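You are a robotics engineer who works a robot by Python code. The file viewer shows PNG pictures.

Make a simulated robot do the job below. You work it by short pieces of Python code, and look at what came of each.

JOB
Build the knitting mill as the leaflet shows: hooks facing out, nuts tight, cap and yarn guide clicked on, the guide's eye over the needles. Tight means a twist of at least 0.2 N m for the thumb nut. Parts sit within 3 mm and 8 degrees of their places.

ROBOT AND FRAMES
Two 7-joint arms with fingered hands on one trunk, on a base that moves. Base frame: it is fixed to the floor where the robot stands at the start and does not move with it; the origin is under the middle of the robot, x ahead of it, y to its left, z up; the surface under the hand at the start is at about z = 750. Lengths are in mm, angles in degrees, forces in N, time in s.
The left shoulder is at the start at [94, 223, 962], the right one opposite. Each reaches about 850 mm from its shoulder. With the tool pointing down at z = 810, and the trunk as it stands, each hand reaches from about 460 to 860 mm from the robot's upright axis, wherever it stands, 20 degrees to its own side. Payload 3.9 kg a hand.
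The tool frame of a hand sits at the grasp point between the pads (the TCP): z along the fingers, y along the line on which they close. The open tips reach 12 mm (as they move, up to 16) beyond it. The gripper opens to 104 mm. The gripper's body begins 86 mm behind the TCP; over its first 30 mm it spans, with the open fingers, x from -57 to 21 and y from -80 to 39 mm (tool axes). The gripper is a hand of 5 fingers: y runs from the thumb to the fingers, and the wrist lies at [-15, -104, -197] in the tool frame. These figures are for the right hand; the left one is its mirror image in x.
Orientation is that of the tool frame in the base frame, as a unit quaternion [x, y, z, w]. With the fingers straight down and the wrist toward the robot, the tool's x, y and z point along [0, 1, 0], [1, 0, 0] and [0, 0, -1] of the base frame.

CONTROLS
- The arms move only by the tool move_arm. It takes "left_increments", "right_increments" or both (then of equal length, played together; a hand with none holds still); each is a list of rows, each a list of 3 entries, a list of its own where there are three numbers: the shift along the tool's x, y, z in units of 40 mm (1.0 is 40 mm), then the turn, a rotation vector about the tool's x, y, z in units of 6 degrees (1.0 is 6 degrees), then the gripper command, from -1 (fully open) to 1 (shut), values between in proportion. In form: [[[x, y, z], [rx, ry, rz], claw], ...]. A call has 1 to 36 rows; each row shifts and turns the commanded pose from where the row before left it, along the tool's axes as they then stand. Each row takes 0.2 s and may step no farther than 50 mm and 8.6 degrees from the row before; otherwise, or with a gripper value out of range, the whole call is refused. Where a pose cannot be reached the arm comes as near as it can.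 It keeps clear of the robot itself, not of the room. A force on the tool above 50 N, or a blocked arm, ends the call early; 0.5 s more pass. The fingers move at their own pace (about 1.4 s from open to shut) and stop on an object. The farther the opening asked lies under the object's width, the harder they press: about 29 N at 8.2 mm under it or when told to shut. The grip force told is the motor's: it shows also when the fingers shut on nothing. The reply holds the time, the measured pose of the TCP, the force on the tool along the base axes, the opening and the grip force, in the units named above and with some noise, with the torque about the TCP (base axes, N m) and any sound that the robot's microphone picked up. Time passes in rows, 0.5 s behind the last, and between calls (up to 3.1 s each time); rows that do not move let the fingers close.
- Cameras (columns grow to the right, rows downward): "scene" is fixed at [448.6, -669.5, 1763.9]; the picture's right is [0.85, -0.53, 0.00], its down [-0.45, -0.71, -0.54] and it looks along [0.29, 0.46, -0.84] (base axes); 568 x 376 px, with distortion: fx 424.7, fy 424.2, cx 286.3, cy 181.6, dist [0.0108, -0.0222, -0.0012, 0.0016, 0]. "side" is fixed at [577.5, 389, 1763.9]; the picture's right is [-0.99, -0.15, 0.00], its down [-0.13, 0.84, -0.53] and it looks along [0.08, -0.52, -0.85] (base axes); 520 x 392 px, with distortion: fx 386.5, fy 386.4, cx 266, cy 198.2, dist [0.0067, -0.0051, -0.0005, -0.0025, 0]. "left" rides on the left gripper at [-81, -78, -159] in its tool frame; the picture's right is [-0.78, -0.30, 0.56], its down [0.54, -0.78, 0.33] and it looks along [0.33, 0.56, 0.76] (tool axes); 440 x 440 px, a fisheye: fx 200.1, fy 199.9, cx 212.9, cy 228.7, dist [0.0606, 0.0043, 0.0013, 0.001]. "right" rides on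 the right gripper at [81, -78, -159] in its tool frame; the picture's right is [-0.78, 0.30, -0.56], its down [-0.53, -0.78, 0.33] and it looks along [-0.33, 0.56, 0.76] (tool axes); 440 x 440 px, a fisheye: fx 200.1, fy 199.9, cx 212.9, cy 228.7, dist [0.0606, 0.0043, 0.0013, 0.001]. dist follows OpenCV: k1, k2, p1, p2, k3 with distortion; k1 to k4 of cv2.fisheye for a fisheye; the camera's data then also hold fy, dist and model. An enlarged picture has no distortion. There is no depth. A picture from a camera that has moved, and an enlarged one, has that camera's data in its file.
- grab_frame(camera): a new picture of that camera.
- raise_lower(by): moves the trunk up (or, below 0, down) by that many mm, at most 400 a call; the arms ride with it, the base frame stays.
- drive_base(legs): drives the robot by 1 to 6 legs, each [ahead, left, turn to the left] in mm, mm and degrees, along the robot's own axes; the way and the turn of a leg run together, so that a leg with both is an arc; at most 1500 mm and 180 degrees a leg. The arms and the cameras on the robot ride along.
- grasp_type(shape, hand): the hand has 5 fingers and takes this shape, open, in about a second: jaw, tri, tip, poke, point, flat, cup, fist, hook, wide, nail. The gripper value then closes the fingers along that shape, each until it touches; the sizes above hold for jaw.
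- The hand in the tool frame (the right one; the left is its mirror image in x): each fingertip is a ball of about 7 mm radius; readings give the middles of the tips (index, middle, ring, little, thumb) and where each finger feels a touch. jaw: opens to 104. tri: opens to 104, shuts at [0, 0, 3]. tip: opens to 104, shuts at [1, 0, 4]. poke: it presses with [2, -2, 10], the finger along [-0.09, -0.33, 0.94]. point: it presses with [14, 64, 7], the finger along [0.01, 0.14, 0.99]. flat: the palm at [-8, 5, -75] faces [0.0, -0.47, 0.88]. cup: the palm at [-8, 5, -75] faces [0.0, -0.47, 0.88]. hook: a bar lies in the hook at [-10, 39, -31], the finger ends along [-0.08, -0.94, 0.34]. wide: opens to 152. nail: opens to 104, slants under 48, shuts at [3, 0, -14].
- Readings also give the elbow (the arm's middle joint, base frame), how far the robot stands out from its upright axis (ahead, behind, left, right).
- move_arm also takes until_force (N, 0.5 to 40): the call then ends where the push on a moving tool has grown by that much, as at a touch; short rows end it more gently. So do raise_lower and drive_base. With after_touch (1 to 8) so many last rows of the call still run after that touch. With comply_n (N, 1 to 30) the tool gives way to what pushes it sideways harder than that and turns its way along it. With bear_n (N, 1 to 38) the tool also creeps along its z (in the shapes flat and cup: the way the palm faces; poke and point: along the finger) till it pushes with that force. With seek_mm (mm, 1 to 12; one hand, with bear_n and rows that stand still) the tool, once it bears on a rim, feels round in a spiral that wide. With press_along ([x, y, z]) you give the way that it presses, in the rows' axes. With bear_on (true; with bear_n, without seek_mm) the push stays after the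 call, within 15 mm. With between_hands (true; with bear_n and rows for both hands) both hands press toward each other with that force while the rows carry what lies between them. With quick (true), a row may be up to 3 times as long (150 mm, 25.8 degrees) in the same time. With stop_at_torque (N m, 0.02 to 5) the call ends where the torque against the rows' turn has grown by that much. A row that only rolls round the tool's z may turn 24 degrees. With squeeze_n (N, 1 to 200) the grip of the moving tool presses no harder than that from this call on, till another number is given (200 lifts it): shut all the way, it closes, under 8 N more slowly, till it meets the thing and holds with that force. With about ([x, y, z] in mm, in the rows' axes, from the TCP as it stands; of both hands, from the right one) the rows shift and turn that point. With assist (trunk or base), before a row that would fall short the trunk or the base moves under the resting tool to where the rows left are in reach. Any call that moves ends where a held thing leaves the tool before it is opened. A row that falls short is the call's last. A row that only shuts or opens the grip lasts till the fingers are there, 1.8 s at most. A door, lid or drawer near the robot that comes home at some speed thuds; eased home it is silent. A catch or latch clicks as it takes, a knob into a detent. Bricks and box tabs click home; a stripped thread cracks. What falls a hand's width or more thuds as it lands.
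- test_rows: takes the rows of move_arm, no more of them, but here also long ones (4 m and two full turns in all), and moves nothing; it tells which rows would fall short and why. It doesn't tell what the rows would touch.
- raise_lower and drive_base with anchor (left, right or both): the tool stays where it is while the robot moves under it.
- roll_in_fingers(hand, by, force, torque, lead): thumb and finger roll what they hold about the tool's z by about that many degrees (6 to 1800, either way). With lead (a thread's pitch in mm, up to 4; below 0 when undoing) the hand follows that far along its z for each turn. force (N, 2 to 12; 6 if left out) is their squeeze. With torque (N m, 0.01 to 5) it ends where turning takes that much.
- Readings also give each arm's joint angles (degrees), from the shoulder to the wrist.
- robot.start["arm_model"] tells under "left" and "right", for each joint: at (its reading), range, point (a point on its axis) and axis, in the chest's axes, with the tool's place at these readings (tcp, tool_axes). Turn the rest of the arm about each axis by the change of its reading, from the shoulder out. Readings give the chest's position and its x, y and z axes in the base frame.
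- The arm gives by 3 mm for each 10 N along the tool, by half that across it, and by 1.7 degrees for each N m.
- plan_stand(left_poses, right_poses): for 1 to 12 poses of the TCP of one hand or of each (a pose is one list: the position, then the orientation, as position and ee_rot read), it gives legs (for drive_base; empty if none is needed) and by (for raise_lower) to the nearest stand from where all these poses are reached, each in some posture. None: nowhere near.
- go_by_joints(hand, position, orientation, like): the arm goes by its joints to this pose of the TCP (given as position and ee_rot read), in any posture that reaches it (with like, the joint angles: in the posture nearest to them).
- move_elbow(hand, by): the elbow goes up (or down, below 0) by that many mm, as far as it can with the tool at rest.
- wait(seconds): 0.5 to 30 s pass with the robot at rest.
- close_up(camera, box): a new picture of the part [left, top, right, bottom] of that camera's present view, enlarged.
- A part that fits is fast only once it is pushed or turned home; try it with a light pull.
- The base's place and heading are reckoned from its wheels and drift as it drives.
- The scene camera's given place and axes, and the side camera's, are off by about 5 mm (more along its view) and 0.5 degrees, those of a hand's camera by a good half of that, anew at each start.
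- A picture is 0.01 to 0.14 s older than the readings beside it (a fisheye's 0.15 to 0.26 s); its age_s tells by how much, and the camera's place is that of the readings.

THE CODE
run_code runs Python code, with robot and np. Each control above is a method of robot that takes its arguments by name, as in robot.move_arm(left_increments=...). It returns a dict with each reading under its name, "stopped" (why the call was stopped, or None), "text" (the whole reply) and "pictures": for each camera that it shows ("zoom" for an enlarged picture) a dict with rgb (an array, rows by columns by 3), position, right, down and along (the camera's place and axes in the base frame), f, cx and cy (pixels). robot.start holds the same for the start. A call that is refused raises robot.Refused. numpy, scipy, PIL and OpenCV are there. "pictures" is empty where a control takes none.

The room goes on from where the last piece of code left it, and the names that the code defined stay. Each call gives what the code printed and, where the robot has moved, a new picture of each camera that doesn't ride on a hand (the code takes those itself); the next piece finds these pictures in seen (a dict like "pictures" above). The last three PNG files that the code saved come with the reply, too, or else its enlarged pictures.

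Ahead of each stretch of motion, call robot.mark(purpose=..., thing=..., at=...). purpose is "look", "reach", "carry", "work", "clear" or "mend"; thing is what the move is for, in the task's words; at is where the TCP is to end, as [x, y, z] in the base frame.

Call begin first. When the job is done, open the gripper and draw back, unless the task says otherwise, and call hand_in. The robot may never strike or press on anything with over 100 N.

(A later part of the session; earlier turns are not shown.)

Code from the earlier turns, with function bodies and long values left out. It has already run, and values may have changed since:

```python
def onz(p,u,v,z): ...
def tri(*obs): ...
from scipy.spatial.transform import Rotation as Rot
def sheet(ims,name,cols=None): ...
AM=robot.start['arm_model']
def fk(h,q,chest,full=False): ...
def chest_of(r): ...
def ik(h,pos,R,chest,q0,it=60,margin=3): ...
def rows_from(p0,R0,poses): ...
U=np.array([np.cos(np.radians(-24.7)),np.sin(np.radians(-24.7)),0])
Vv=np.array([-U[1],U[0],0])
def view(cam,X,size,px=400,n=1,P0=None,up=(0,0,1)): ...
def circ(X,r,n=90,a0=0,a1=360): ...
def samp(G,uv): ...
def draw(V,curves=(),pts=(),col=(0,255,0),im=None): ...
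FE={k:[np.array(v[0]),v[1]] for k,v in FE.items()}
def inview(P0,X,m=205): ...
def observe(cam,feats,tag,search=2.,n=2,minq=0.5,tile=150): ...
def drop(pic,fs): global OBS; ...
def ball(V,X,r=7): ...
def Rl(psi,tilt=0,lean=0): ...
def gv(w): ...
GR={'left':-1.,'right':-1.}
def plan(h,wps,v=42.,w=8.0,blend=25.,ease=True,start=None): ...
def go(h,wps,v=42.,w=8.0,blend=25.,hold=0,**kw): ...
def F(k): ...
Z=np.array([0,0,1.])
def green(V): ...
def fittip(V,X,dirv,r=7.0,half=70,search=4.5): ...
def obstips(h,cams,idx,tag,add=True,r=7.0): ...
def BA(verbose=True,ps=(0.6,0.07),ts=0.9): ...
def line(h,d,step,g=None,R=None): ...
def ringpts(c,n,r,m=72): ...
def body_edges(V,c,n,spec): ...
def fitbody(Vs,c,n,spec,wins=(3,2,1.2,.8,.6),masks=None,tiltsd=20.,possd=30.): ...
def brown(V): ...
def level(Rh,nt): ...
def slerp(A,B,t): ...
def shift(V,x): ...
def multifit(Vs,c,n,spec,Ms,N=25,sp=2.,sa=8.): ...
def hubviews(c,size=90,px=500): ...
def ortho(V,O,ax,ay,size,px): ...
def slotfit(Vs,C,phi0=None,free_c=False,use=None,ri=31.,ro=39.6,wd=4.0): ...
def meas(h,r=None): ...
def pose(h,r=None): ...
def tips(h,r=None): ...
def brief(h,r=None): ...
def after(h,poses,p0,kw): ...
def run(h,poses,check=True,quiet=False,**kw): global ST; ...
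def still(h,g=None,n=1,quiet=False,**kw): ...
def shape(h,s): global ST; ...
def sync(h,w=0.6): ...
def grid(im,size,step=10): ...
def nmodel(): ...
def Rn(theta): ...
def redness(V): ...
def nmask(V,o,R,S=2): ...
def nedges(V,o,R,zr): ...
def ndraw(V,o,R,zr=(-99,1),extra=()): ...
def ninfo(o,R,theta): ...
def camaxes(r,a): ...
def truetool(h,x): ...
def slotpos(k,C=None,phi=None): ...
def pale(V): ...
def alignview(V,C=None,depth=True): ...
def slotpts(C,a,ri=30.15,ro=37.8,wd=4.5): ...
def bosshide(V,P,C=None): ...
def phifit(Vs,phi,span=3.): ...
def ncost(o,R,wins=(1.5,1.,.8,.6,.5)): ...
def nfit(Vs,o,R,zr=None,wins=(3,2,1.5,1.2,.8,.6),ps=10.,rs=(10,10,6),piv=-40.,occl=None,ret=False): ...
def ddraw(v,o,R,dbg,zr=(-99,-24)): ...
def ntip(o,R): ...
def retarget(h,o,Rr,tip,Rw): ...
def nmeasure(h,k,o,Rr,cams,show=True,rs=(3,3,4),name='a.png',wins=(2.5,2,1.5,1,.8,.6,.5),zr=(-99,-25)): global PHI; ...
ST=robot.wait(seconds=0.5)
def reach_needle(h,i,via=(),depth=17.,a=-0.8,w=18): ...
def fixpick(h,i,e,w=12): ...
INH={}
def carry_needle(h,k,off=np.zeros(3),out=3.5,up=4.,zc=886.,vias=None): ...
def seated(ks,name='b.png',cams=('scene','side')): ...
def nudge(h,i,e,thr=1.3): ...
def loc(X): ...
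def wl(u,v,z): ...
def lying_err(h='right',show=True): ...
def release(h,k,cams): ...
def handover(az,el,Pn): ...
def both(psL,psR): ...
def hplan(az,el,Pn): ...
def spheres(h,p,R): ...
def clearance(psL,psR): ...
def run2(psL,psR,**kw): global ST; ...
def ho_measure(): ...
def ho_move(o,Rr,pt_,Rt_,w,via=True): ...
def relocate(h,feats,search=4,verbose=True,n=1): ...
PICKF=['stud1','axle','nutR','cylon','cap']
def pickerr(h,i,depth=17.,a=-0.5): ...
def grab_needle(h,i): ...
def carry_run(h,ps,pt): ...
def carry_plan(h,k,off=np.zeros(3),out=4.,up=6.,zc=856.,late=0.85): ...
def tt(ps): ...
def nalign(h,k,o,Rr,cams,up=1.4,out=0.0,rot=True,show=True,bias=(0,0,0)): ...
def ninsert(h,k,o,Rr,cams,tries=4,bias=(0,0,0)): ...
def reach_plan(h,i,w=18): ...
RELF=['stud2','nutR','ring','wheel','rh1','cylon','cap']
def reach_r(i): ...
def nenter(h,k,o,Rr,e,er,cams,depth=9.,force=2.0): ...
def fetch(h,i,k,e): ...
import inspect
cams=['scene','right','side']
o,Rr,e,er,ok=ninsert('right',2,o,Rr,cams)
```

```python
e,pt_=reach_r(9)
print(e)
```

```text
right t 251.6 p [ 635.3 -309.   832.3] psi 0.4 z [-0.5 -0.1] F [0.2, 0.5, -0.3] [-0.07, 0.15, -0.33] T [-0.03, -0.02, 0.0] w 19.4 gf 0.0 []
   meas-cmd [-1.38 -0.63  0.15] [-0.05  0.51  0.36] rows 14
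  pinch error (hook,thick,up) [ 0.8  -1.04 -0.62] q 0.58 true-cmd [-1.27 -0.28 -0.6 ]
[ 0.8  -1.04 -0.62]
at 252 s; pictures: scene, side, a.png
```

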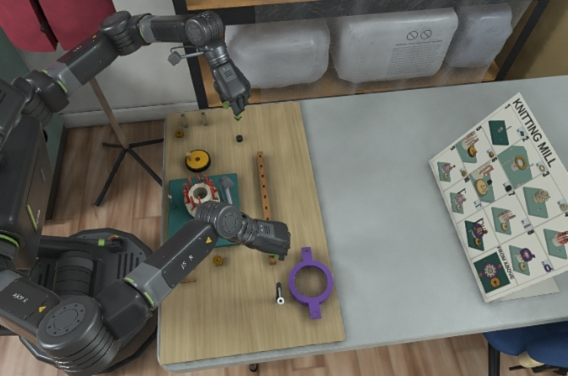

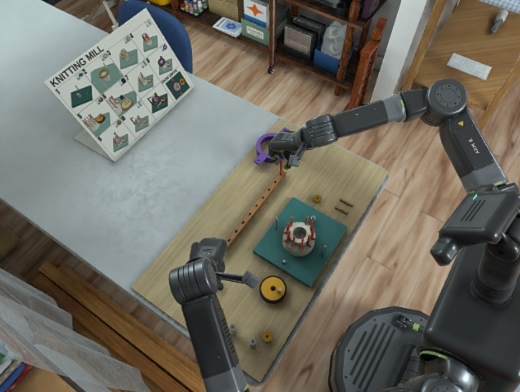

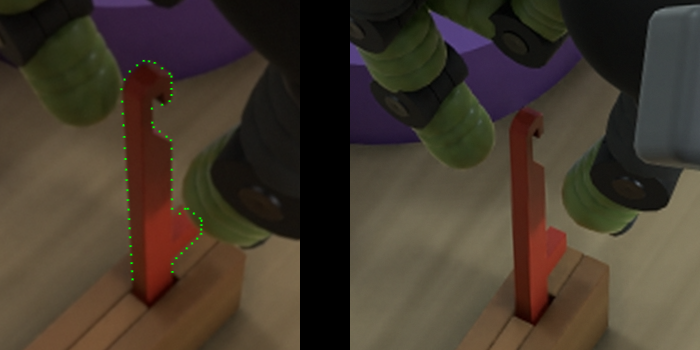

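```python
o,Rr=fetch('right',9,1,e)
o,Rr,e,er,Vs=nmeasure('right',1,o,Rr,cams,rs=(3,3,8),name='b.png',wins=(5,4,3,2.5,2,1.5,1,.8,.6,.5))
```

```text
right t 254.0 p [ 635.2 -309.1  832.4] psi 0.4 z [-0.5 -0.1] F [0.3, 0.6, -0.1] [-0.24, -0.24, 0.48] T [-0.03, -0.01, 0.0] w 3.0 gf 8.0 ['right_touch: [[2.0, 0.5, 3.4], -, -, -, [1.2, -2.9, 1.2]]']
   meas-cmd [-1.48 -0.73  0.25] [-0.05  0.51  0.36] rows 2
  in rack top [ 635.12 -306.82  847.58] tip [ 634.6  -306.44  761.89] rot(about hook,thick,up) [-0.41  0.11  6.54] q 0.39 [2, 42, 7, 49]
  in hand top [  2.13  -0.87 -15.85] tip [ 2.36 -0.78 69.85] [1.7, 5.2, 4.0] [-0.1, -9.6, 1.5]
  rows 14 clear 178.0
right t 257.1 p [ 566.9 -125.5  893.6] psi 33.8 z [1.4 0.4] F [0.4, 0.3, 0.1] [0.42, -0.03, -0.31] T [-0.01, 0.05, -0.02] w 0.5 gf 8.1 ['right_touch: [[1.3, 1.4, 4.2], -, -, -, [1.7, -2.9, 3.1]]']
   meas-cmd [ 0.47 -0.97 -0.63] [ 0.17  0.28 -0.18] rows 14
  elbow [237.2, -362.7, 1114.2] [140.5, 33.2, -106.2, 110.0, 89.7, -54.6, 47.2]
  tip-slot (out,tang,up) [ 5.19 -4.64  4.57] rot [-3.72  0.26  2.25] q 0.45 [83, 37, 23] sd [0.04 0.07 0.18 0.19 0.13 0.47] phi 30.78 [30.78, 0.0, 0.0]
at 257 s; pictures: scene, side, b.png
```

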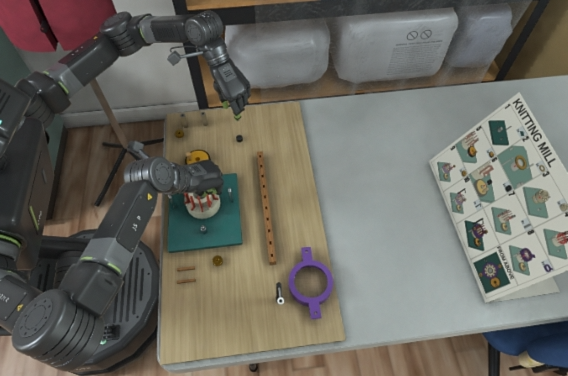

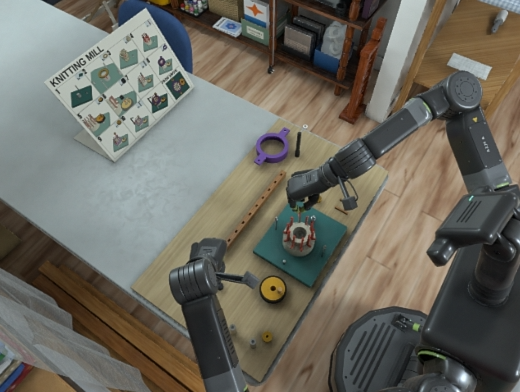

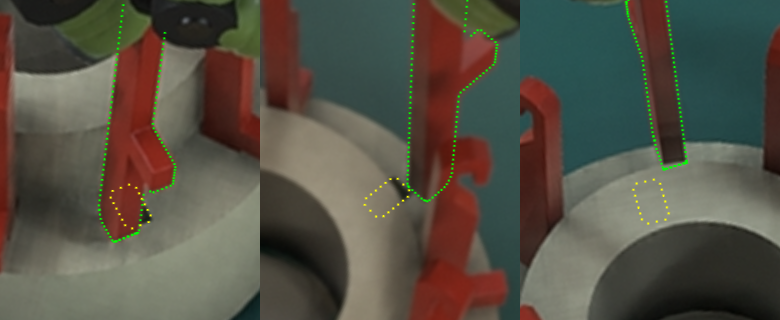

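```python
PHI=30.45
o,Rr,e,er,ok=ninsert('right',1,o,Rr,cams)
print(ok)
if ok: release('right',1,cams)
brief('right')
```

```text
moved [-5.18 -0.28 -2.05] F [-0.09, 0.18, -0.17]  []
  tip-slot (out,tang,up) [0.22 0.79 2.12] rot [ 0.05 -0.01 -0.12] q 0.58 [69, 54, 36] sd [0.04 0.07 0.17 0.21 0.13 0.43] phi 30.53 [30.53, 0.0, 0.0]
  moved [-0.02 -0.79 -0.22] F [0.67, 0.42, 0.08]  []
  align scene [-0.08 -0.13 -0.09] 0.28
  tip-slot (out,tang,up) [0.3  0.88 2.32] rot [ 0.02 -0.07  0.05] q 0.60 [72, 54, 39] sd [0.04 0.06 0.17 0.2  0.13 0.43] phi 30.48 [30.48, 0.0, 0.0]
  moved [-0.1  -0.88 -0.42] F [0.01, 0.29, -0.14]  []
  tip-slot (out,tang,up) [-0.76 -1.94  2.67] rot [-1.31 -0.42 -1.4 ] q 0.59 [79, 51, 30] sd [0.04 0.06 0.17 0.19 0.12 0.44] phi 30.71 [30.71, 0.0, 0.0]
  moved [ 0.96  1.94 -0.77] F [0.09, -0.16, 0.05]  []
  tip-slot (out,tang,up) [-0.79  0.01  1.42] rot [-1.39  0.34 -1.2 ] q 0.57 [72, 47, 33] sd [0.04 0.07 0.16 0.2  0.13 0.43] phi 30.50 [30.5, 0.0, 0.0]
  enter dz -10.1 F [1.0, -0.7, 1.0] 
  align scene [-0.04 -0.12 -0.08] 0.19
  tip-slot (out,tang,up) [-1.07 -0.24 -8.29] rot [-0.96  0.55 -0.45] q 0.55 [48, 36, 29] sd [0.06 0.1  0.2  0.35 0.2  0.48] phi 30.44 [30.44, 0.0, 0.0]
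True
right t 263.5 p [ 566.2 -120.8  881.6] psi 32.1 z [5.1 0.9] F [-0.9, 0.7, -0.1] [-0.04, 0.21, -0.01] T [-0.01, 0.0, 0.01] w 9.0 gf 0.0 []
   meas-cmd [0.57 0.01 0.9 ] [ 0.16  0.35 -0.01] rows 3
  align scene [-0.05 -0.05 -0.03] 0.19
  tip-slot (out,tang,up) [ -0.27  -0.05 -28.64] rot [-1.4   0.22  0.15] q 0.47 [44, 43, 48] sd [0.08 0.19 0.2  0.27 0.12 0.58] phi 30.24 [30.24, 0.0, 0.0]
  released True
right t 263.5 p [ 566.2 -120.8  881.6] psi 32.1 z [5.1 0.9] F [-0.9, 0.7, -0.1] [-0.04, 0.21, -0.01] T [-0.01, 0.0, 0.01] w 9.0 gf 0.0 []
at 264 s; pictures: scene, side, a.png, c.png
```

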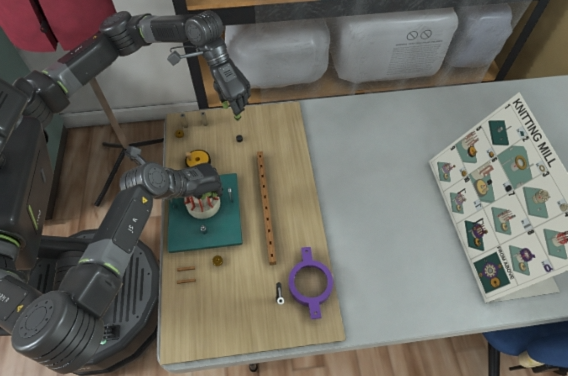

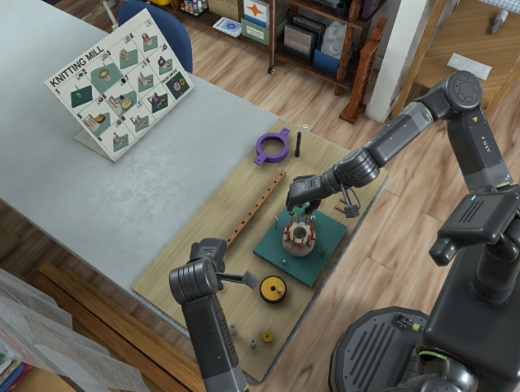

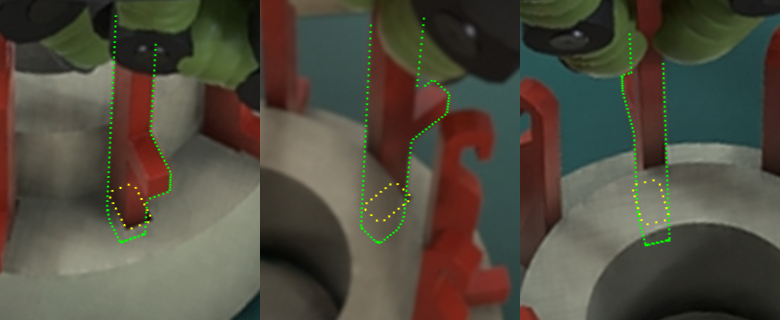

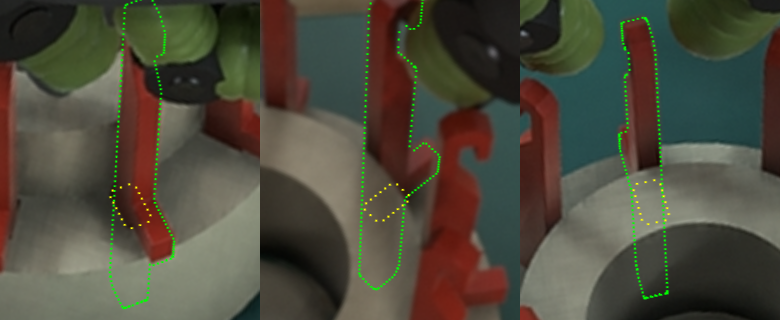

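```python
print(FE.keys(), RELF, PICKF)
for k in FE: print(k,FE[k])
a=robot.close_up(camera='side',box=[40,5,200,165])['pictures']['zoom']
from PIL import Image
Image.fromarray(a['rgb']).save('a.png')
a=robot.close_up(camera='scene',box=[425,90,568,305])['pictures']['zoom']
Image.fromarray(a['rgb']).save('b.png')
```

```text
dict_keys(['washer', 'cyltop', 'wheel', 'hub', 'ring', 'sp1', 'sp2', 'nutR', 'nutL', 'cap', 'stud1', 'stud2', 'axle', 'pin', 'rh1', 'rh2', 'eye', 'gtop', 'washer_on', 'cylon']) ['stud2', 'nutR', 'ring', 'wheel', 'rh1', 'cylon', 'cap'] ['stud1', 'axle', 'nutR', 'cylon', 'cap']
washer [array([764.96, 148.59, 764.18]), [(28.9, 0, 'far'), (18.5, 0, 'near')]]
cyltop [array([847.28,  39.75, 816.12]), [(29.5, 0, 'all'), (18.4, 0, 'all')]]
wheel [array([606.67,  56.29, 780.31]), [(31, 0, 'all'), (7.3, 0, 'near')]]
hub [array([556.08, -86.28, 809.71]), [(16, 0, 'all')]]
ring [array([ 678.09, -413.62,  787.77]), [(53, 0, 'far'), (40, 0, 'near')]]
sp1 [array([633.97, 201.36, 810.27]), [(7.4, 0, 'far'), (7.4, 0, 'near'), (3.5, 0, 'all')]]
sp2 [array([688.17, 176.29, 810.26]), [(7.4, 0, 'far'), (7.4, 0, 'near'), (3.5, 0, 'all')]]
nutR [array([ 515.05, -242.99,  774.37]), [(3.4, 0, 'all')]]
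nutL [array([603.63, 176.77, 774.56]), [(3.4, 0, 'all')]]
cap [array([747.47,  67.82, 773.65]), [(9.4, -0.5, 'far')]]
stud1 [array([ 624.58, -117.66,  845.32]), [(3, -1, 'far')]]
stud2 [array([487.21, -54.21, 845.33]), [(3, -1, 'far')]]
axle [array([ 521.86, -158.85,  807.28]), [(4, -1.2, 'far')]]
pin [array([586.86, -17.76, 794.12]), [(4, -1.2, 'far')]]
rh1 [array([ 711.17, -345.7 ,  787.66]), [(3.7, 0, 'all')]]
rh2 [array([ 644.96, -481.75,  787.59]), [(3.7, 0, 'all')]]
eye [array([ 580.4 , -436.75,  868.76]), [(7, 0, 'far'), (3.7, 0, 'near')]]
gtop [array([ 594.71, -405.61,  871.2 ]), [(5.9, -1, 'far')]]
washer_on [array([555.6 , -85.05, 782.71]), [(28.85, 0, 'far')]]
cylon [array([556.49, -85.7 , 838.19]), [(29.47, 0, 'all'), (18.4, 0, 'all')]]
at 264 s; pictures: a.png, b.png
```

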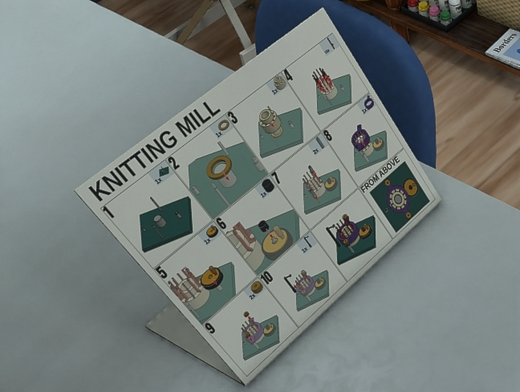

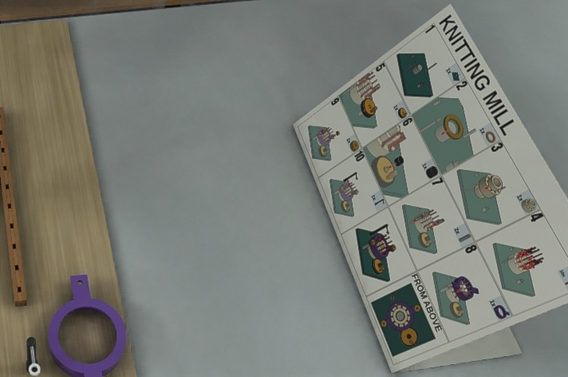

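```python
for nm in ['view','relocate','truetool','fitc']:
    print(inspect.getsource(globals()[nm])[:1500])
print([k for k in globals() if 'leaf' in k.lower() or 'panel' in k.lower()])
def zoomat(cam,cx,cy,half,n=3):
    ims=[robot.close_up(camera=cam,box=[cx-half*1.33,cy-half,cx+half*1.33,cy+half])['pictures']['zoom']['rgb'].astype(float) for _ in range(n)]
    return np.mean(ims,0).astype(np.uint8)
def rot(im,a):
    return np.array(Image.fromarray(im).resize((im.shape[1]*3//2,im.shape[0]*3//2),Image.BICUBIC).rotate(a,Image.BICUBIC))
# side: panel centres in the 520x392 zoom => orig px
def s2o(x,y): return 120+(x-260)*160/392, 85+(y-196)*160/392
ims=[rot(zoomat('side',*s2o(*c),24),-32) for c in [(200,275),(260,235),(405,200),(357,232)]]
sheet(ims,'a.png',2)
```

```text
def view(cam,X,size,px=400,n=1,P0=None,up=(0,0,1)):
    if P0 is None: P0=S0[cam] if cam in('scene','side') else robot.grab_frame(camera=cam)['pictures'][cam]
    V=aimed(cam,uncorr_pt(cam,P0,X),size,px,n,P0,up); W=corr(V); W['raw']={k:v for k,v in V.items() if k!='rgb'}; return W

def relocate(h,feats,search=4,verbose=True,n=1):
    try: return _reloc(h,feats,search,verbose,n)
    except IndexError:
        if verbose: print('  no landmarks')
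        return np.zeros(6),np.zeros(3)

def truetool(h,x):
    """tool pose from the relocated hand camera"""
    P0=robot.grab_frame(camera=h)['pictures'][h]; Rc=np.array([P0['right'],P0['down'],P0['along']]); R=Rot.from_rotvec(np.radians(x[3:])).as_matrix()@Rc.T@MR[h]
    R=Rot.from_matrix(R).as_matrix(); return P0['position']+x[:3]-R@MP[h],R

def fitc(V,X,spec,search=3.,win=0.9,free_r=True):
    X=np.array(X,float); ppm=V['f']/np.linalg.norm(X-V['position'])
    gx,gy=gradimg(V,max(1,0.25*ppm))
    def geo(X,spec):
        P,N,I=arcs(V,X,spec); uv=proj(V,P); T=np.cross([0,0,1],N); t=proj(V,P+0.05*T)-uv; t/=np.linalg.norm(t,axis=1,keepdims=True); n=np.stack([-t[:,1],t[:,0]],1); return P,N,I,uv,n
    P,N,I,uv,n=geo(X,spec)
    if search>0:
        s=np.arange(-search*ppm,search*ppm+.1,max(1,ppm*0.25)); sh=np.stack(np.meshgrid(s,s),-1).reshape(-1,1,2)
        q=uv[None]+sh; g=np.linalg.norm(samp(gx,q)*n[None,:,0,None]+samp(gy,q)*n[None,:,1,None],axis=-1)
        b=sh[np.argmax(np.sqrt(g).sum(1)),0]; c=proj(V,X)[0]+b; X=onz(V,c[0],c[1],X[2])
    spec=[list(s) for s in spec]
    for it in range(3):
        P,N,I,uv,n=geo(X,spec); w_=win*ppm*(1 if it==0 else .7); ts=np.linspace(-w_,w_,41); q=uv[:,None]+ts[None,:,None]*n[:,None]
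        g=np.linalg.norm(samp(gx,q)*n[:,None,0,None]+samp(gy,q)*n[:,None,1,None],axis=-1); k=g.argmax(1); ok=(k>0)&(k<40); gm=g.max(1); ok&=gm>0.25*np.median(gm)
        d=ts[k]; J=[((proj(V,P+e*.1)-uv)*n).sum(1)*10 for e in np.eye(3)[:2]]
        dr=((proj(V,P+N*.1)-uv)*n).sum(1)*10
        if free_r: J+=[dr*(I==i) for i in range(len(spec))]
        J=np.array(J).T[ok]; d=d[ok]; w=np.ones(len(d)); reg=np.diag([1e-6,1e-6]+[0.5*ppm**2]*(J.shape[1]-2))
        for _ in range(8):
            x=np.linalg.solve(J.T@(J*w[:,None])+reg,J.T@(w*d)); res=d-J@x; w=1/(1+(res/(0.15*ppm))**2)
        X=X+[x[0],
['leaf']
at 264 s; pictures: a.png
```

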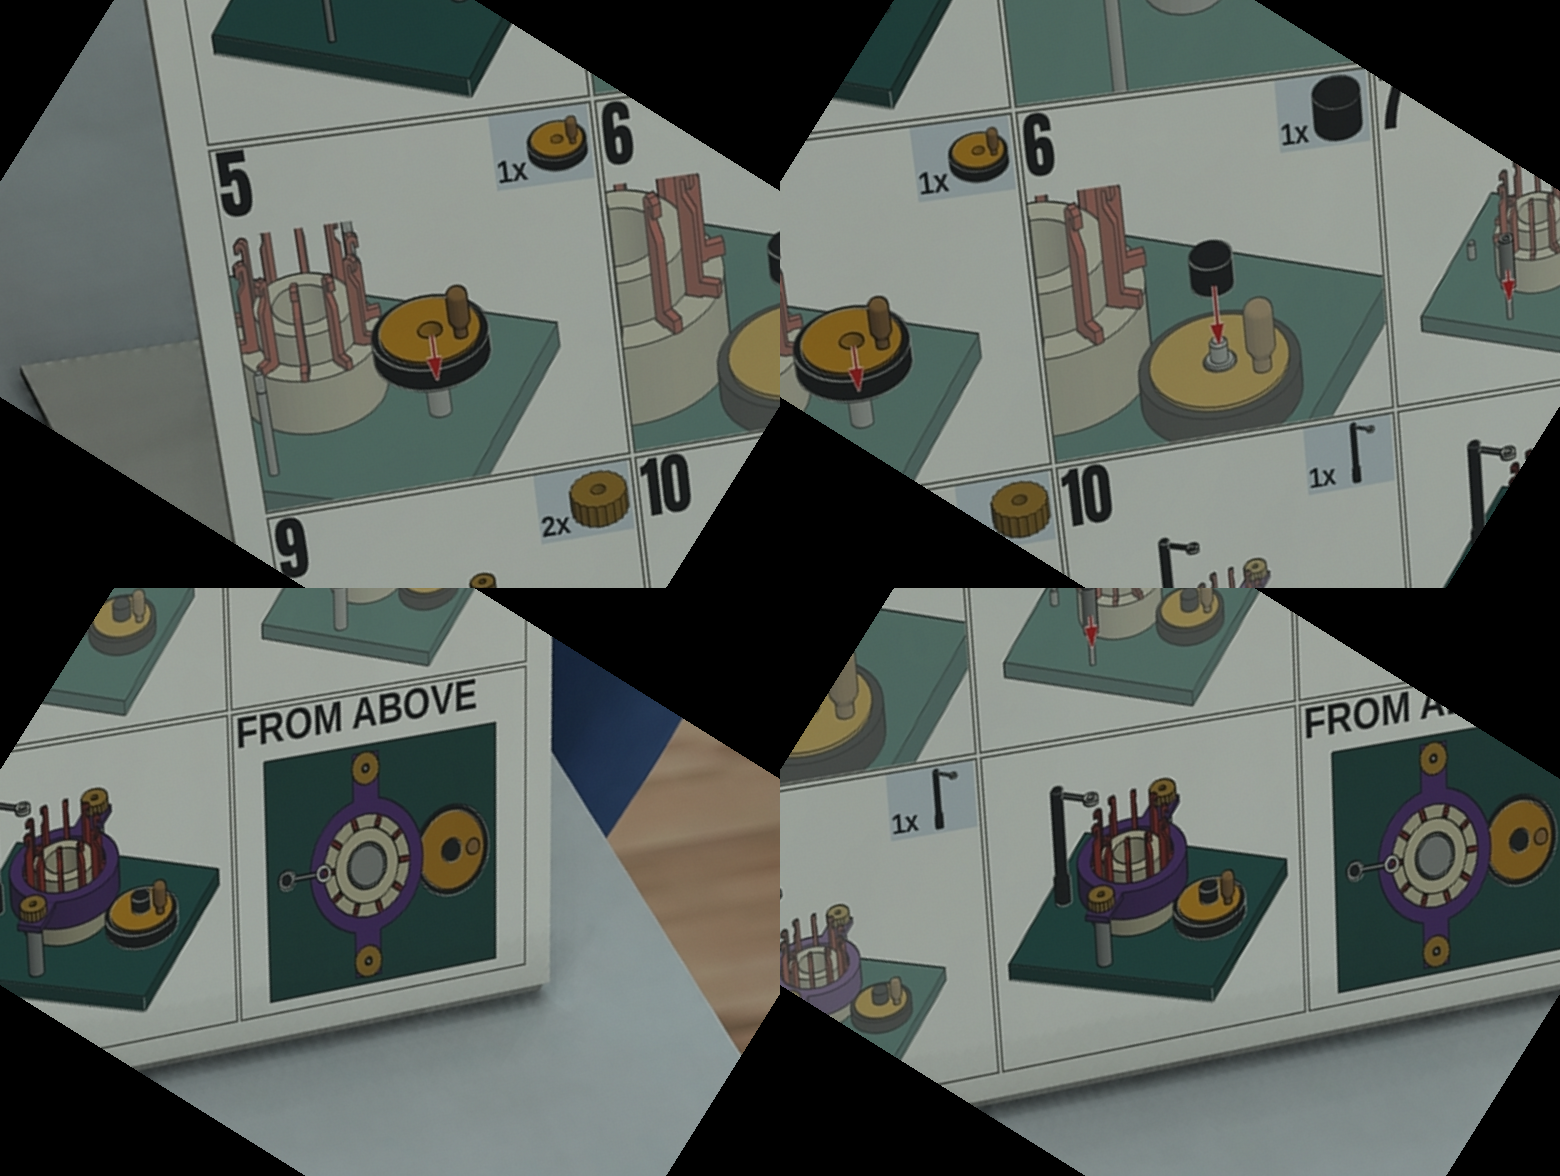

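```python
xl,_=relocate('left',['wheel','pin','stud1','cylon','sp1','sp2','nutL'],search=3)
Wc=F('wheel')
Vs=[view('scene',Wc,120,520,3),view('side',Wc,120,520,3),shift(view('left',Wc,120,520,3),xl)]
ims=[draw(v,[circ(Wc,31),circ(Wc,7.3,30),circ(Wc-Z*2,35.7),circ(Wc-Z*18,35.7)]) for v in Vs]
Ax=F('axle')
Va=[view('scene',Ax-Z*12,70,520,3),view('side',Ax-Z*12,70,520,3),view('right',Ax-Z*12,70,520,3)]
sheet(ims+Va,'a.png',3)
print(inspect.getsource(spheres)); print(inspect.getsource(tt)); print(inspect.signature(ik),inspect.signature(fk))
print(ST['right_fingertips'],ST['left_fingertips'])
print(loc(ST['left_elbow']),loc(ST['right_elbow']))
```

```text
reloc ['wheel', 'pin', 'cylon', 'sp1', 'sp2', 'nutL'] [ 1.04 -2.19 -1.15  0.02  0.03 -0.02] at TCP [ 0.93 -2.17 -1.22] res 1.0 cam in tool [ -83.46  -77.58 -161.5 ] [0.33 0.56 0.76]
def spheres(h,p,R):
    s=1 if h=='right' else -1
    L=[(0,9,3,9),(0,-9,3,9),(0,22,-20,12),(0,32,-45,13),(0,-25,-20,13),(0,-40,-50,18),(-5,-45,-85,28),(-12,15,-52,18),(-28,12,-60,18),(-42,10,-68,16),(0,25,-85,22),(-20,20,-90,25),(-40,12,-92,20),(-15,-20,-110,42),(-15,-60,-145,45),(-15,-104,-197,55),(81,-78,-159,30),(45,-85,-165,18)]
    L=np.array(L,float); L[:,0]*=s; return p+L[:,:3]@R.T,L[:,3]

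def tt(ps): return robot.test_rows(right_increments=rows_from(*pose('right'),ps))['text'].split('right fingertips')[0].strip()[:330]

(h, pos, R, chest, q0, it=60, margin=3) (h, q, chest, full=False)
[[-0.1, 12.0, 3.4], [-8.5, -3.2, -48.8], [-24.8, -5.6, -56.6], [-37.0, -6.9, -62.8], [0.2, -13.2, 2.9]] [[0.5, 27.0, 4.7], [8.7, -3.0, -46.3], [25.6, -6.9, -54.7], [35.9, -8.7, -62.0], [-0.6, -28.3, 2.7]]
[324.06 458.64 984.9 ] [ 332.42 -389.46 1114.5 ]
at 264 s; pictures: a.png
```

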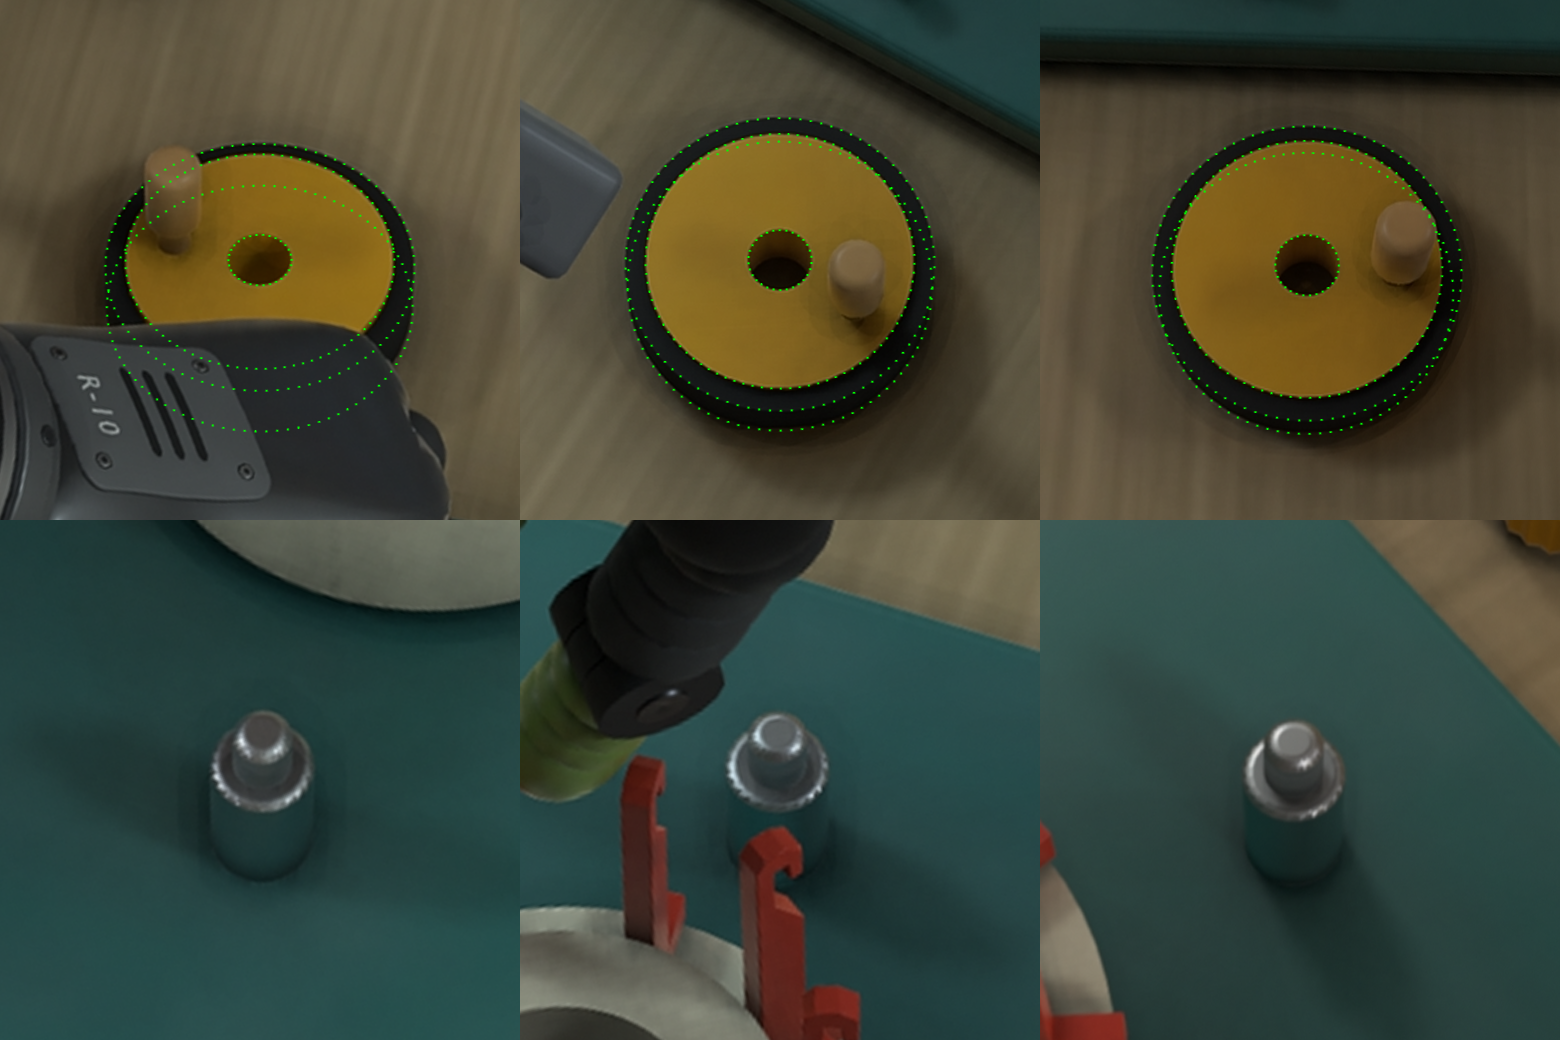

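```python
v=Vs[2]
for (a,b) in [(60,42),(450,52)]: print('base top edge',loc(onz(v,a,b,778.)))
for (a,b) in [(60,63),(450,74)]: print('base bottom edge',loc(onz(v,a,b,760.2)))
# handle
P=tri([(Vs[0],(173,160)),(Vs[1],(857-520,263)),(Vs[2],(1403-1040,224))]) if False else None
p,R=pose('right')
for psi in (0,-30,-45,-60,-70,-90):
    ps=plan('right',[(p+Z*30,None,None),(np.r_[Wc[:2],900],Rl(psi*.8),None),(np.r_[Wc[:2],770],Rl(psi),None)],v=45,w=8.4)
    print(psi,len(ps),tt(ps))
```

```text
base top edge [548.59  93.81 778.  ]
base top edge [452.75  93.7  778.  ]
base bottom edge [551.46  90.43 760.2 ]
base bottom edge [450.03  90.59 760.2 ]
0 9 every row is in reach
-30 11 every row is in reach
-45 13 every row is in reach
-60 14 right hand would fall short: row 10, 11 (row 10: the arm would meet the robot's body; short by 6.0 mm and 2.0 degrees; no clear posture reaches the last pose from here; it does with the base 71.0 mm ahead and 71.0 to the left; it does with the tool turned by [15.0, 1.0, 0.0] degrees about the base axes; with assist the robot loo
-70 15 right hand would fall short: row 11, 12 (row 11: the arm would meet the robot's body; short by 14.0 mm and 7.0 degrees; no clear posture reaches the last pose from here; it does with the base 71.0 mm ahead and 71.0 to the left; it does with the tool turned by [15.0, -1.0, 0.0] degrees about the base axes; with assist the robot l
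-90 17 right hand would fall short: row 12, 13, 14 (row 12: the arm would meet the robot's body; short by 13.0 mm and 7.0 degrees; no clear posture reaches the last pose from here; it does with the base 71.0 mm ahead and 71.0 to the left; it does with the tool turned by [14.0, -6.0, 0.0] degrees about the base axes; with assist the rob
at 264 s; pictures: scene, side
```

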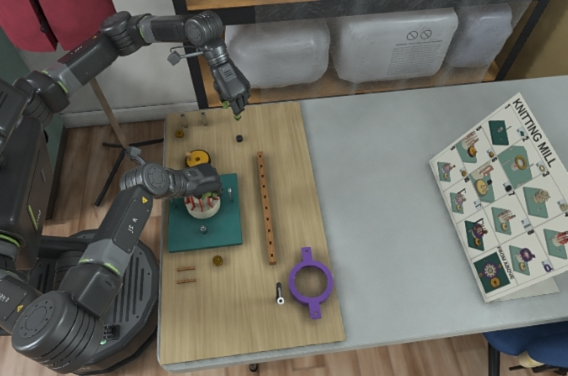

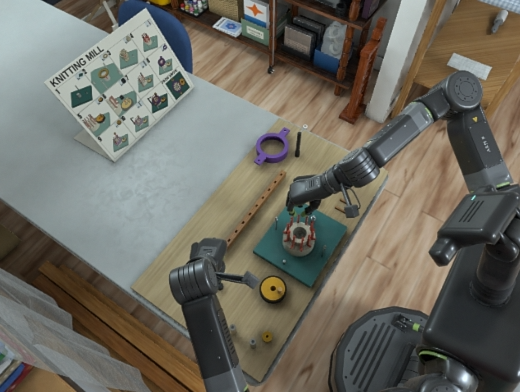

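```python
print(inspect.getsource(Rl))
print([l for l in ST['text'].split('\n') if l.startswith(('chest','trunk'))]); print([k for k in ST.keys()])
for ln in (15,-15):
    R=Rl(0,0,ln); print(ln,'wrist',loc(R@np.array([15,-104,-197.])+F('axle'))-loc(F('axle')))
POLE=np.array([458,706.]); print(loc(np.r_[POLE,0]))
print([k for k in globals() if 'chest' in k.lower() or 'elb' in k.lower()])
```

```text
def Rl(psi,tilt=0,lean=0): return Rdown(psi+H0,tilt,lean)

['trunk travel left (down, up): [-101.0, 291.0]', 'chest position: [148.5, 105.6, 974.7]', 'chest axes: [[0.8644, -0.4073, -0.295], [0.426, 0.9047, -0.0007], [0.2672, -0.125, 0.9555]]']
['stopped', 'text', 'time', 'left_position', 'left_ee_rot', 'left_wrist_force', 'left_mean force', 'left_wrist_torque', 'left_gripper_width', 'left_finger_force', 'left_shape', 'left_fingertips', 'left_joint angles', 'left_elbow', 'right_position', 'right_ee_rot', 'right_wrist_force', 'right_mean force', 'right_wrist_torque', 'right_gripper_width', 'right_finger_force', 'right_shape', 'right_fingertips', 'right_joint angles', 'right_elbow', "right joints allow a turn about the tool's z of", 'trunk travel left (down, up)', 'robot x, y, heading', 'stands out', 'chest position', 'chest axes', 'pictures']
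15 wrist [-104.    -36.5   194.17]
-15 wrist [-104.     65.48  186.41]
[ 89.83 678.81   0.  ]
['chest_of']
at 264 s; pictures: none, as the robot has not moved
```

```python
ch=chest_of(ST)
def simarm(h,ps,q=None):
    q=np.array(ST[h+'_joint angles'],float) if q is None else q; out=[]
    for p,R,_ in ps:
        q,e=ik(h,p,R,ch,q); pos,Rt,P,A=fk(h,q,ch,True); out.append((q.copy(),e,P[3]))
    return out
p,R,P,A=fk('left',ST['left_joint angles'],ch,True); print(P[3],ST['left_elbow'])
def tl(ps): return robot.test_rows(left_increments=rows_from(*pose('left'),ps))['text'].split('left fingertips')[0].strip()[:330]
Ax=F('axle')
Rw0=Rl(-90,0,15); Rw1=Rl(0,0,15)
ps=plan('left',[(np.r_[Wc[:2],830],Rw0,None),(np.r_[Wc[:2],776],Rw0,None),(np.r_[Wc[:2],900],Rl(-80,0,15),None),(np.r_[Ax[:2],900],Rw1,None),(np.r_[Ax[:2],794],Rw1,None)],v=45,w=8.4)
print(len(ps),tl(ps))
for (p,R,_),(q,e,el) in zip(ps,simarm('left',ps)): print(loc(p).round(),q.round(),round(e,1),loc(el).round(),round(np.linalg.norm(el[:2]-POLE)))
print(AM['left']['range'])
```

```text
[582.01 409.04 984.7 ] [578.8, 408.1, 984.9]
21 left hand would fall short: row 16, 17, 18, 19 (row 16: the arm would meet the other arm; short by 4.0 mm and 1.0 degrees; the last pose is in reach with the trunk moved by 50.0 mm; with assist the robot looks for a place from which the rows are in reach)
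[589. 203. 883.] [109.  51. -71.  90. 105. -75. -26.] 0.0 [319. 469. 976.] 311
[562. 188. 868.] [106.  54. -71.  98. 105. -72. -29.] 0.0 [308. 479. 968.] 296
[534. 172. 852.] [104.  56. -71. 106. 104. -69. -33.] 0.0 [298. 487. 960.] 283
[507. 157. 836.] [102.  58. -71. 113. 103. -66. -36.] 0.0 [291. 492. 953.] 274
[496. 151. 802.] [ 98.  59. -73. 117. 100. -62. -39.] 0.0 [284. 496. 940.] 267
[496. 151. 793.] [ 97.  59. -73. 117.  98. -61. -37.] 0.3 [282. 497. 937.] 265
[496. 151. 837.] [102.  58. -71. 118.  99. -65. -31.] 0.0 [287. 495. 955.] 270
[496. 151. 879.] [108.  57. -69. 117. 101. -69. -25.] 0.0 [293. 490. 972.] 277
[497. 138. 900.] [111.  54. -70. 117.  97. -71. -14.] 0.0 [304. 481. 986.] 292
[498. 115. 900.] [114.  50. -72. 119.  90. -72.   0.] 0.0 [321. 465. 996.] 315
[500.  91. 900.] [116.  45. -75. 120.  83. -74.  15.] 0.0 [ 341.  443. 1008.] 344
[501.  68. 900.] [118.  39. -77. 120.  77. -78.  28.] 0.0 [ 359.  416. 1021.] 376
[502.  44. 900.] [120.  33. -79. 118.  73. -83.  40.] 0.0 [ 377.  384. 1034.] 412
[504.  21. 900.] [122.  26. -81. 115.  71. -88.  50.] 0.0 [ 391.  350. 1045.] 446
[505.  -3. 900.] [124.  19. -83. 111.  70. -93.  60.] 0.0 [ 401.  311. 1056.] 482
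[506. -26. 900.] [125.  12. -84. 106.  70. -97.  68.] 0.0 [ 406.  274. 1064.] 514
[508. -51. 900.] [ 125.    5.  -85.   99.   70. -102.   75.] 0.0 [ 408.  234. 1069.] 547
[509. -74. 900.] [ 126.   -1.  -86.   91.   71. -105.   80.] 0.0 [ 406.  196. 1071.] 577
[509. -80. 868.] [ 123.   -3.  -89.   91.   69. -105.   84.] 0.0 [ 410.  186. 1055.] 587
[509. -80. 826.] [ 120.   -3.  -92.   93.   66. -103.   88.] 0.0 [ 415.  186. 1034.] 591
[509. -80. 794.] [ 117.   -3.  -95.   93.   64. -101.   90.] 0.0 [ 418.  185. 1017.] 594
[[-66.0, 170.0], [-23.0, 147.0], [-147.0, 147.0], [2.0, 144.0], [-164.0, 164.0], [-115.0, 115.0], [-172.0, 172.0]]
at 264 s; pictures: scene, side
```

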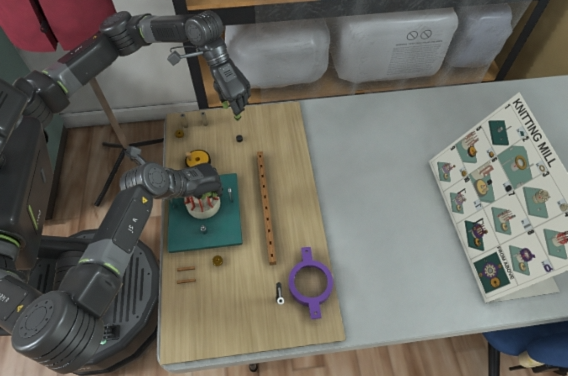

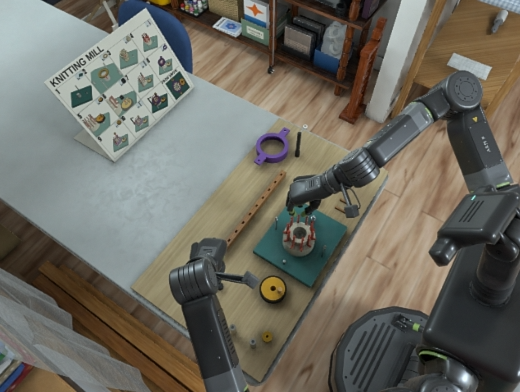

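```python
TRI0=np.array([0,0,3.5])
gW=np.r_[Wc[:2],773.5]+Vv3*1.0-Rw0@TRI0 if 'Vv3' in globals() else None
print(U,Vv)
U3=np.r_[U[:2],0.];V3=np.r_[Vv[:2],0.]
gW=np.r_[Wc[:2],773.5]+V3*1.0-Rw0@TRI0
p,R=pose('right'); parkR=np.r_[F('ring')[:2],875]
psR=[(p+Z*7,R,GR['right'])]
psR+=plan('right',[(np.r_[p[:2],905],slerp(R,Rl(0),.1),gv(20)),(np.r_[(p+(parkR-p)*.4)[:2],915],slerp(R,Rl(0),.5),gv(40)),(parkR+Z*25,Rl(0),gv(60))],v=40,w=8,blend=22,start=psR[0][:2])
robot.mark(purpose='reach',thing='crank wheel',at=gW.tolist())
shape('left','tri')
psL=plan('left',[(gW+Z*62+U3*12,Rw0,gv(84)),(gW+Z*20,Rw0,gv(79))],v=30,w=7,blend=25); psL+=psL[-1:]*2
a,b=both(psL,psR); print(len(psL),len(psR),clearance(a,b))
run2(psL,psR)
print(ST['left_fingertips'],ST['left_elbow'],np.linalg.norm(np.array(ST['left_elbow'][:2])-POLE))
xl,_=relocate('left',['wheel','pin','stud1','cylon','cap'],search=4)
pt_,Rt_=truetool('left',xl); print('true-cmd',pt_-pose('left')[0],'meas',meas('left')[0]-pose('left')[0])
T=pt_+np.array(ST['left_fingertips'])@Rt_.T; print(loc(T[0])-loc(Wc),loc(T[1])-loc(Wc),loc(T[4])-loc(Wc))
Vs=[view('scene',Wc,140,520,2),view('side',Wc,140,520,2),shift(view('left',Wc,140,520,2),xl)]
sheet([draw(v,[circ(Wc,31)],pts=T[[0,1,4]]) for v in Vs],'a.png')
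seated(range(-4,6))
```

```text
[ 0.91 -0.42  0.  ] [0.42 0.91 0.  ]
10 10 [169. 159. 177. 181. 189. 209. 248. 282. 312. 335.]
left t 267.7 p [607.4  57.7 796.8] psi -90.0 z [13.5 -6.2] F [0.1, -0.8, 0.4]  T [0.04, -0.01, 0.02] w 80.9 gf 0.0 []
right t 267.7 p [ 678.2 -413.8  899.5] psi 0.4 z [-0.2 -0.1] F [-0.2, -1.1, 0.8]  T [-0.01, -0.01, 0.0] w 61.3 gf 0.0 []
[[-8.8, 45.8, 3.5], [8.9, 46.8, 4.2], [25.6, -6.9, -54.7], [35.9, -8.7, -62.0], [-1.0, -47.4, 3.6]] [555.9, 460.4, 939.5] 264.39321095671124
reloc ['wheel', 'cylon', 'cap'] [-1.05 -2.76 -1.13  0.05  0.04  0.  ] at TCP [-1.15 -2.63 -1.31] res 0.3 cam in tool [ -80.69  -77.9  -161.61] [0.33 0.56 0.76]
true-cmd [-0.84 -3.46  0.25] meas [ 1.14  0.12 -0.08]
[ -7.82 -48.29  11.2 ] [  9.45 -49.29  15.12] [-0.24 44.91 13.04]
  seated: ['k-4 dz -0.2 q0.58', 'k-3 dz -0.2 q0.49', 'k-2 dz -0.3 q0.39', 'k-1 dz -0.4 q0.60', 'k0 dz -0.1 q0.50', 'k1 dz -0.5 q0.67', 'k2 dz -0.3 q0.57', 'k3 dz -0.3 q0.41', 'k4 dz -0.5 q0.47', 'k5 dz -0.2 q0.49']
at 268 s; pictures: scene, side, a.png, b.png
```

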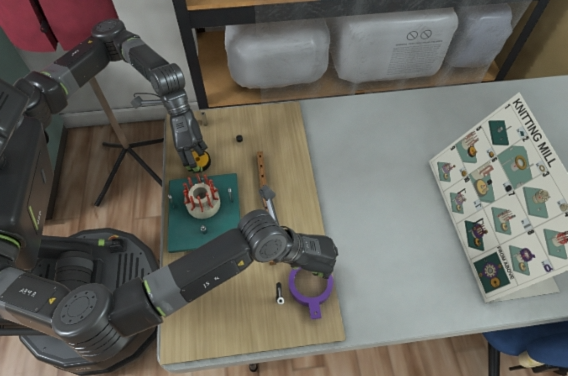

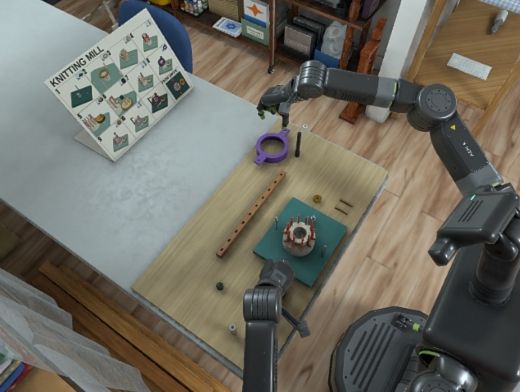

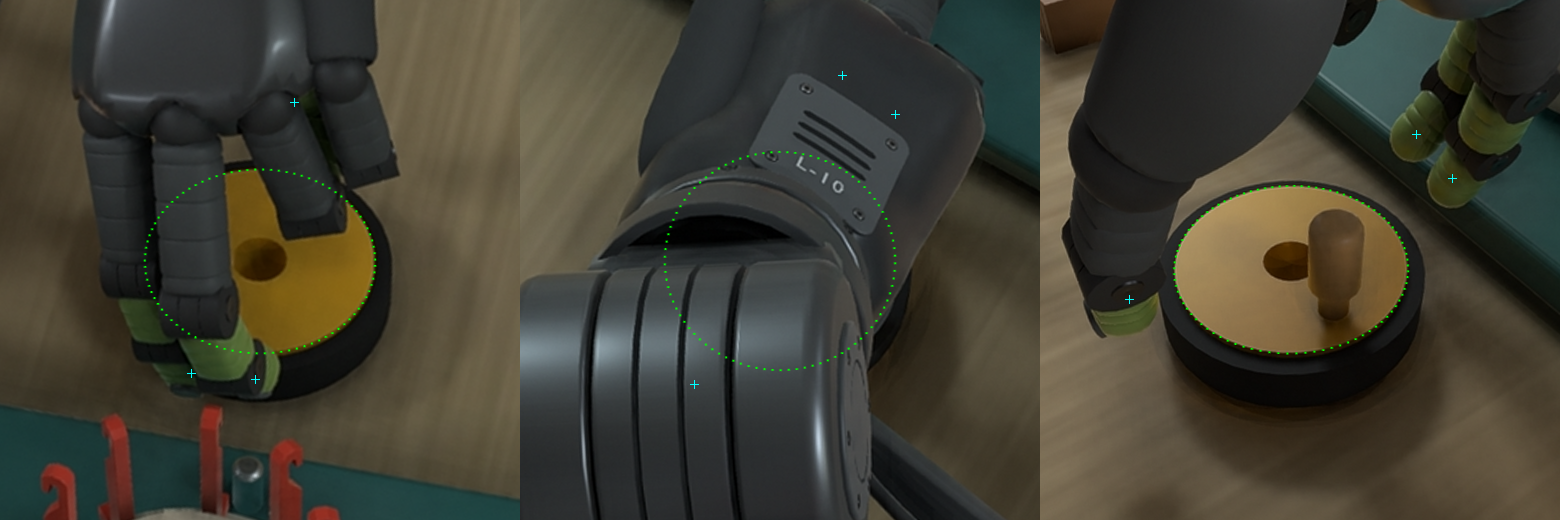

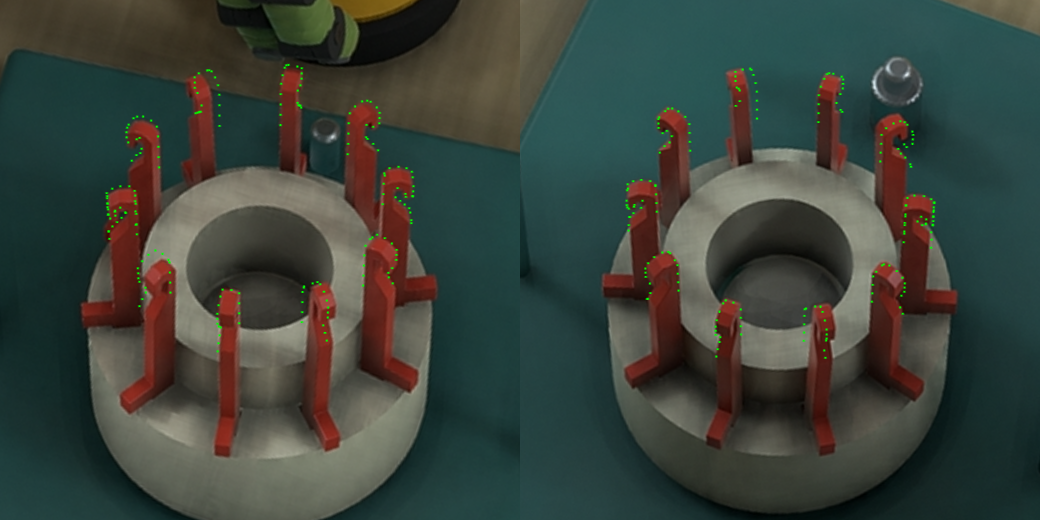

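```python
p,R=pose('left'); d=V3*2.7-U3*0.3-Z*19.7
ps=[(p+d*[.8,.8,.25],R,gv(79)),(p+d*[1,1,.6],R,gv(78)),(p+d,R,gv(77))]
run('left',ps,until_force=5)
if not ST['stopped']:
    still('left',1.0,1,squeeze_n=16); still('left',1.0,1)
xl,_=relocate('left',['pin','stud1','cylon','cap'],search=4)
pt_,Rt_=truetool('left',xl); print('true-cmd',pt_-pose('left')[0],'meas',meas('left')[0]-pose('left')[0])
T=pt_+np.array(ST['left_fingertips'])@Rt_.T; print(loc(T[0])-loc(Wc),loc(T[1])-loc(Wc),loc(T[4])-loc(Wc))
Vs=[view('scene',Wc,140,520,2),shift(view('left',Wc,140,520,2),xl)]
sheet([draw(v,[circ(Wc,31)],pts=T[[0,1,4]]) for v in Vs],'a.png')
```

```text
left t 269.0 p [607.   59.6 777. ] psi -90.0 z [13.5 -6.2] F [0.4, -0.7, 0.4]  T [-0.02, 0.01, -0.02] w 78.7 gf 0.0 []
   meas-cmd [-0.12 -0.56 -0.18] [-0.02 -0.06 -0.01] rows 3
left t 270.5 p [606.8  59.4 777.3] psi -90.0 z [13.5 -6.2] F [0.1, 1.3, 1.1] [-0.09, -0.04, -0.04] T [-0.01, 0.01, 0.02] w 62.9 gf 15.6 ['left_touch: [[-6.8, 32.3, 4.6], [7.7, 33.8, 4.6], -, -, [1.3, -35.4, 3.7]]']
   meas-cmd [-0.32 -0.76  0.12] [-0.02 -0.05  0.02] rows 1
left t 271.1 p [606.9  59.4 777.3] psi -90.0 z [13.5 -6.2] F [-0.5, 0.1, 0.3] [-0.13, -0.34, 0.44] T [0.01, -0.04, 0.01] w 62.9 gf 15.9 ['left_touch: [[-6.6, 32.9, 3.9], [7.7, 34.5, 4.9], -, -, [0.8, -35.8, 2.3]]']
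   meas-cmd [-0.22 -0.76  0.12] [-0.02 -0.05  0.02] rows 1
reloc ['stud1', 'cylon', 'cap'] [ 0.07 -0.72  0.24 -0.1  -0.04  0.08] at TCP [ 0.33 -0.85  0.51] res 16.9 cam in tool [ -81.01  -75.52 -160.25] [0.34 0.56 0.76]
true-cmd [ 0.01 -3.79  0.78] meas [-0.22 -0.76  0.12]
[ -6.68 -37.67  -8.35] [  9.89 -37.62  -3.72] [ 1.87 41.36 -5.24]
at 271 s; pictures: scene, side, a.png
```

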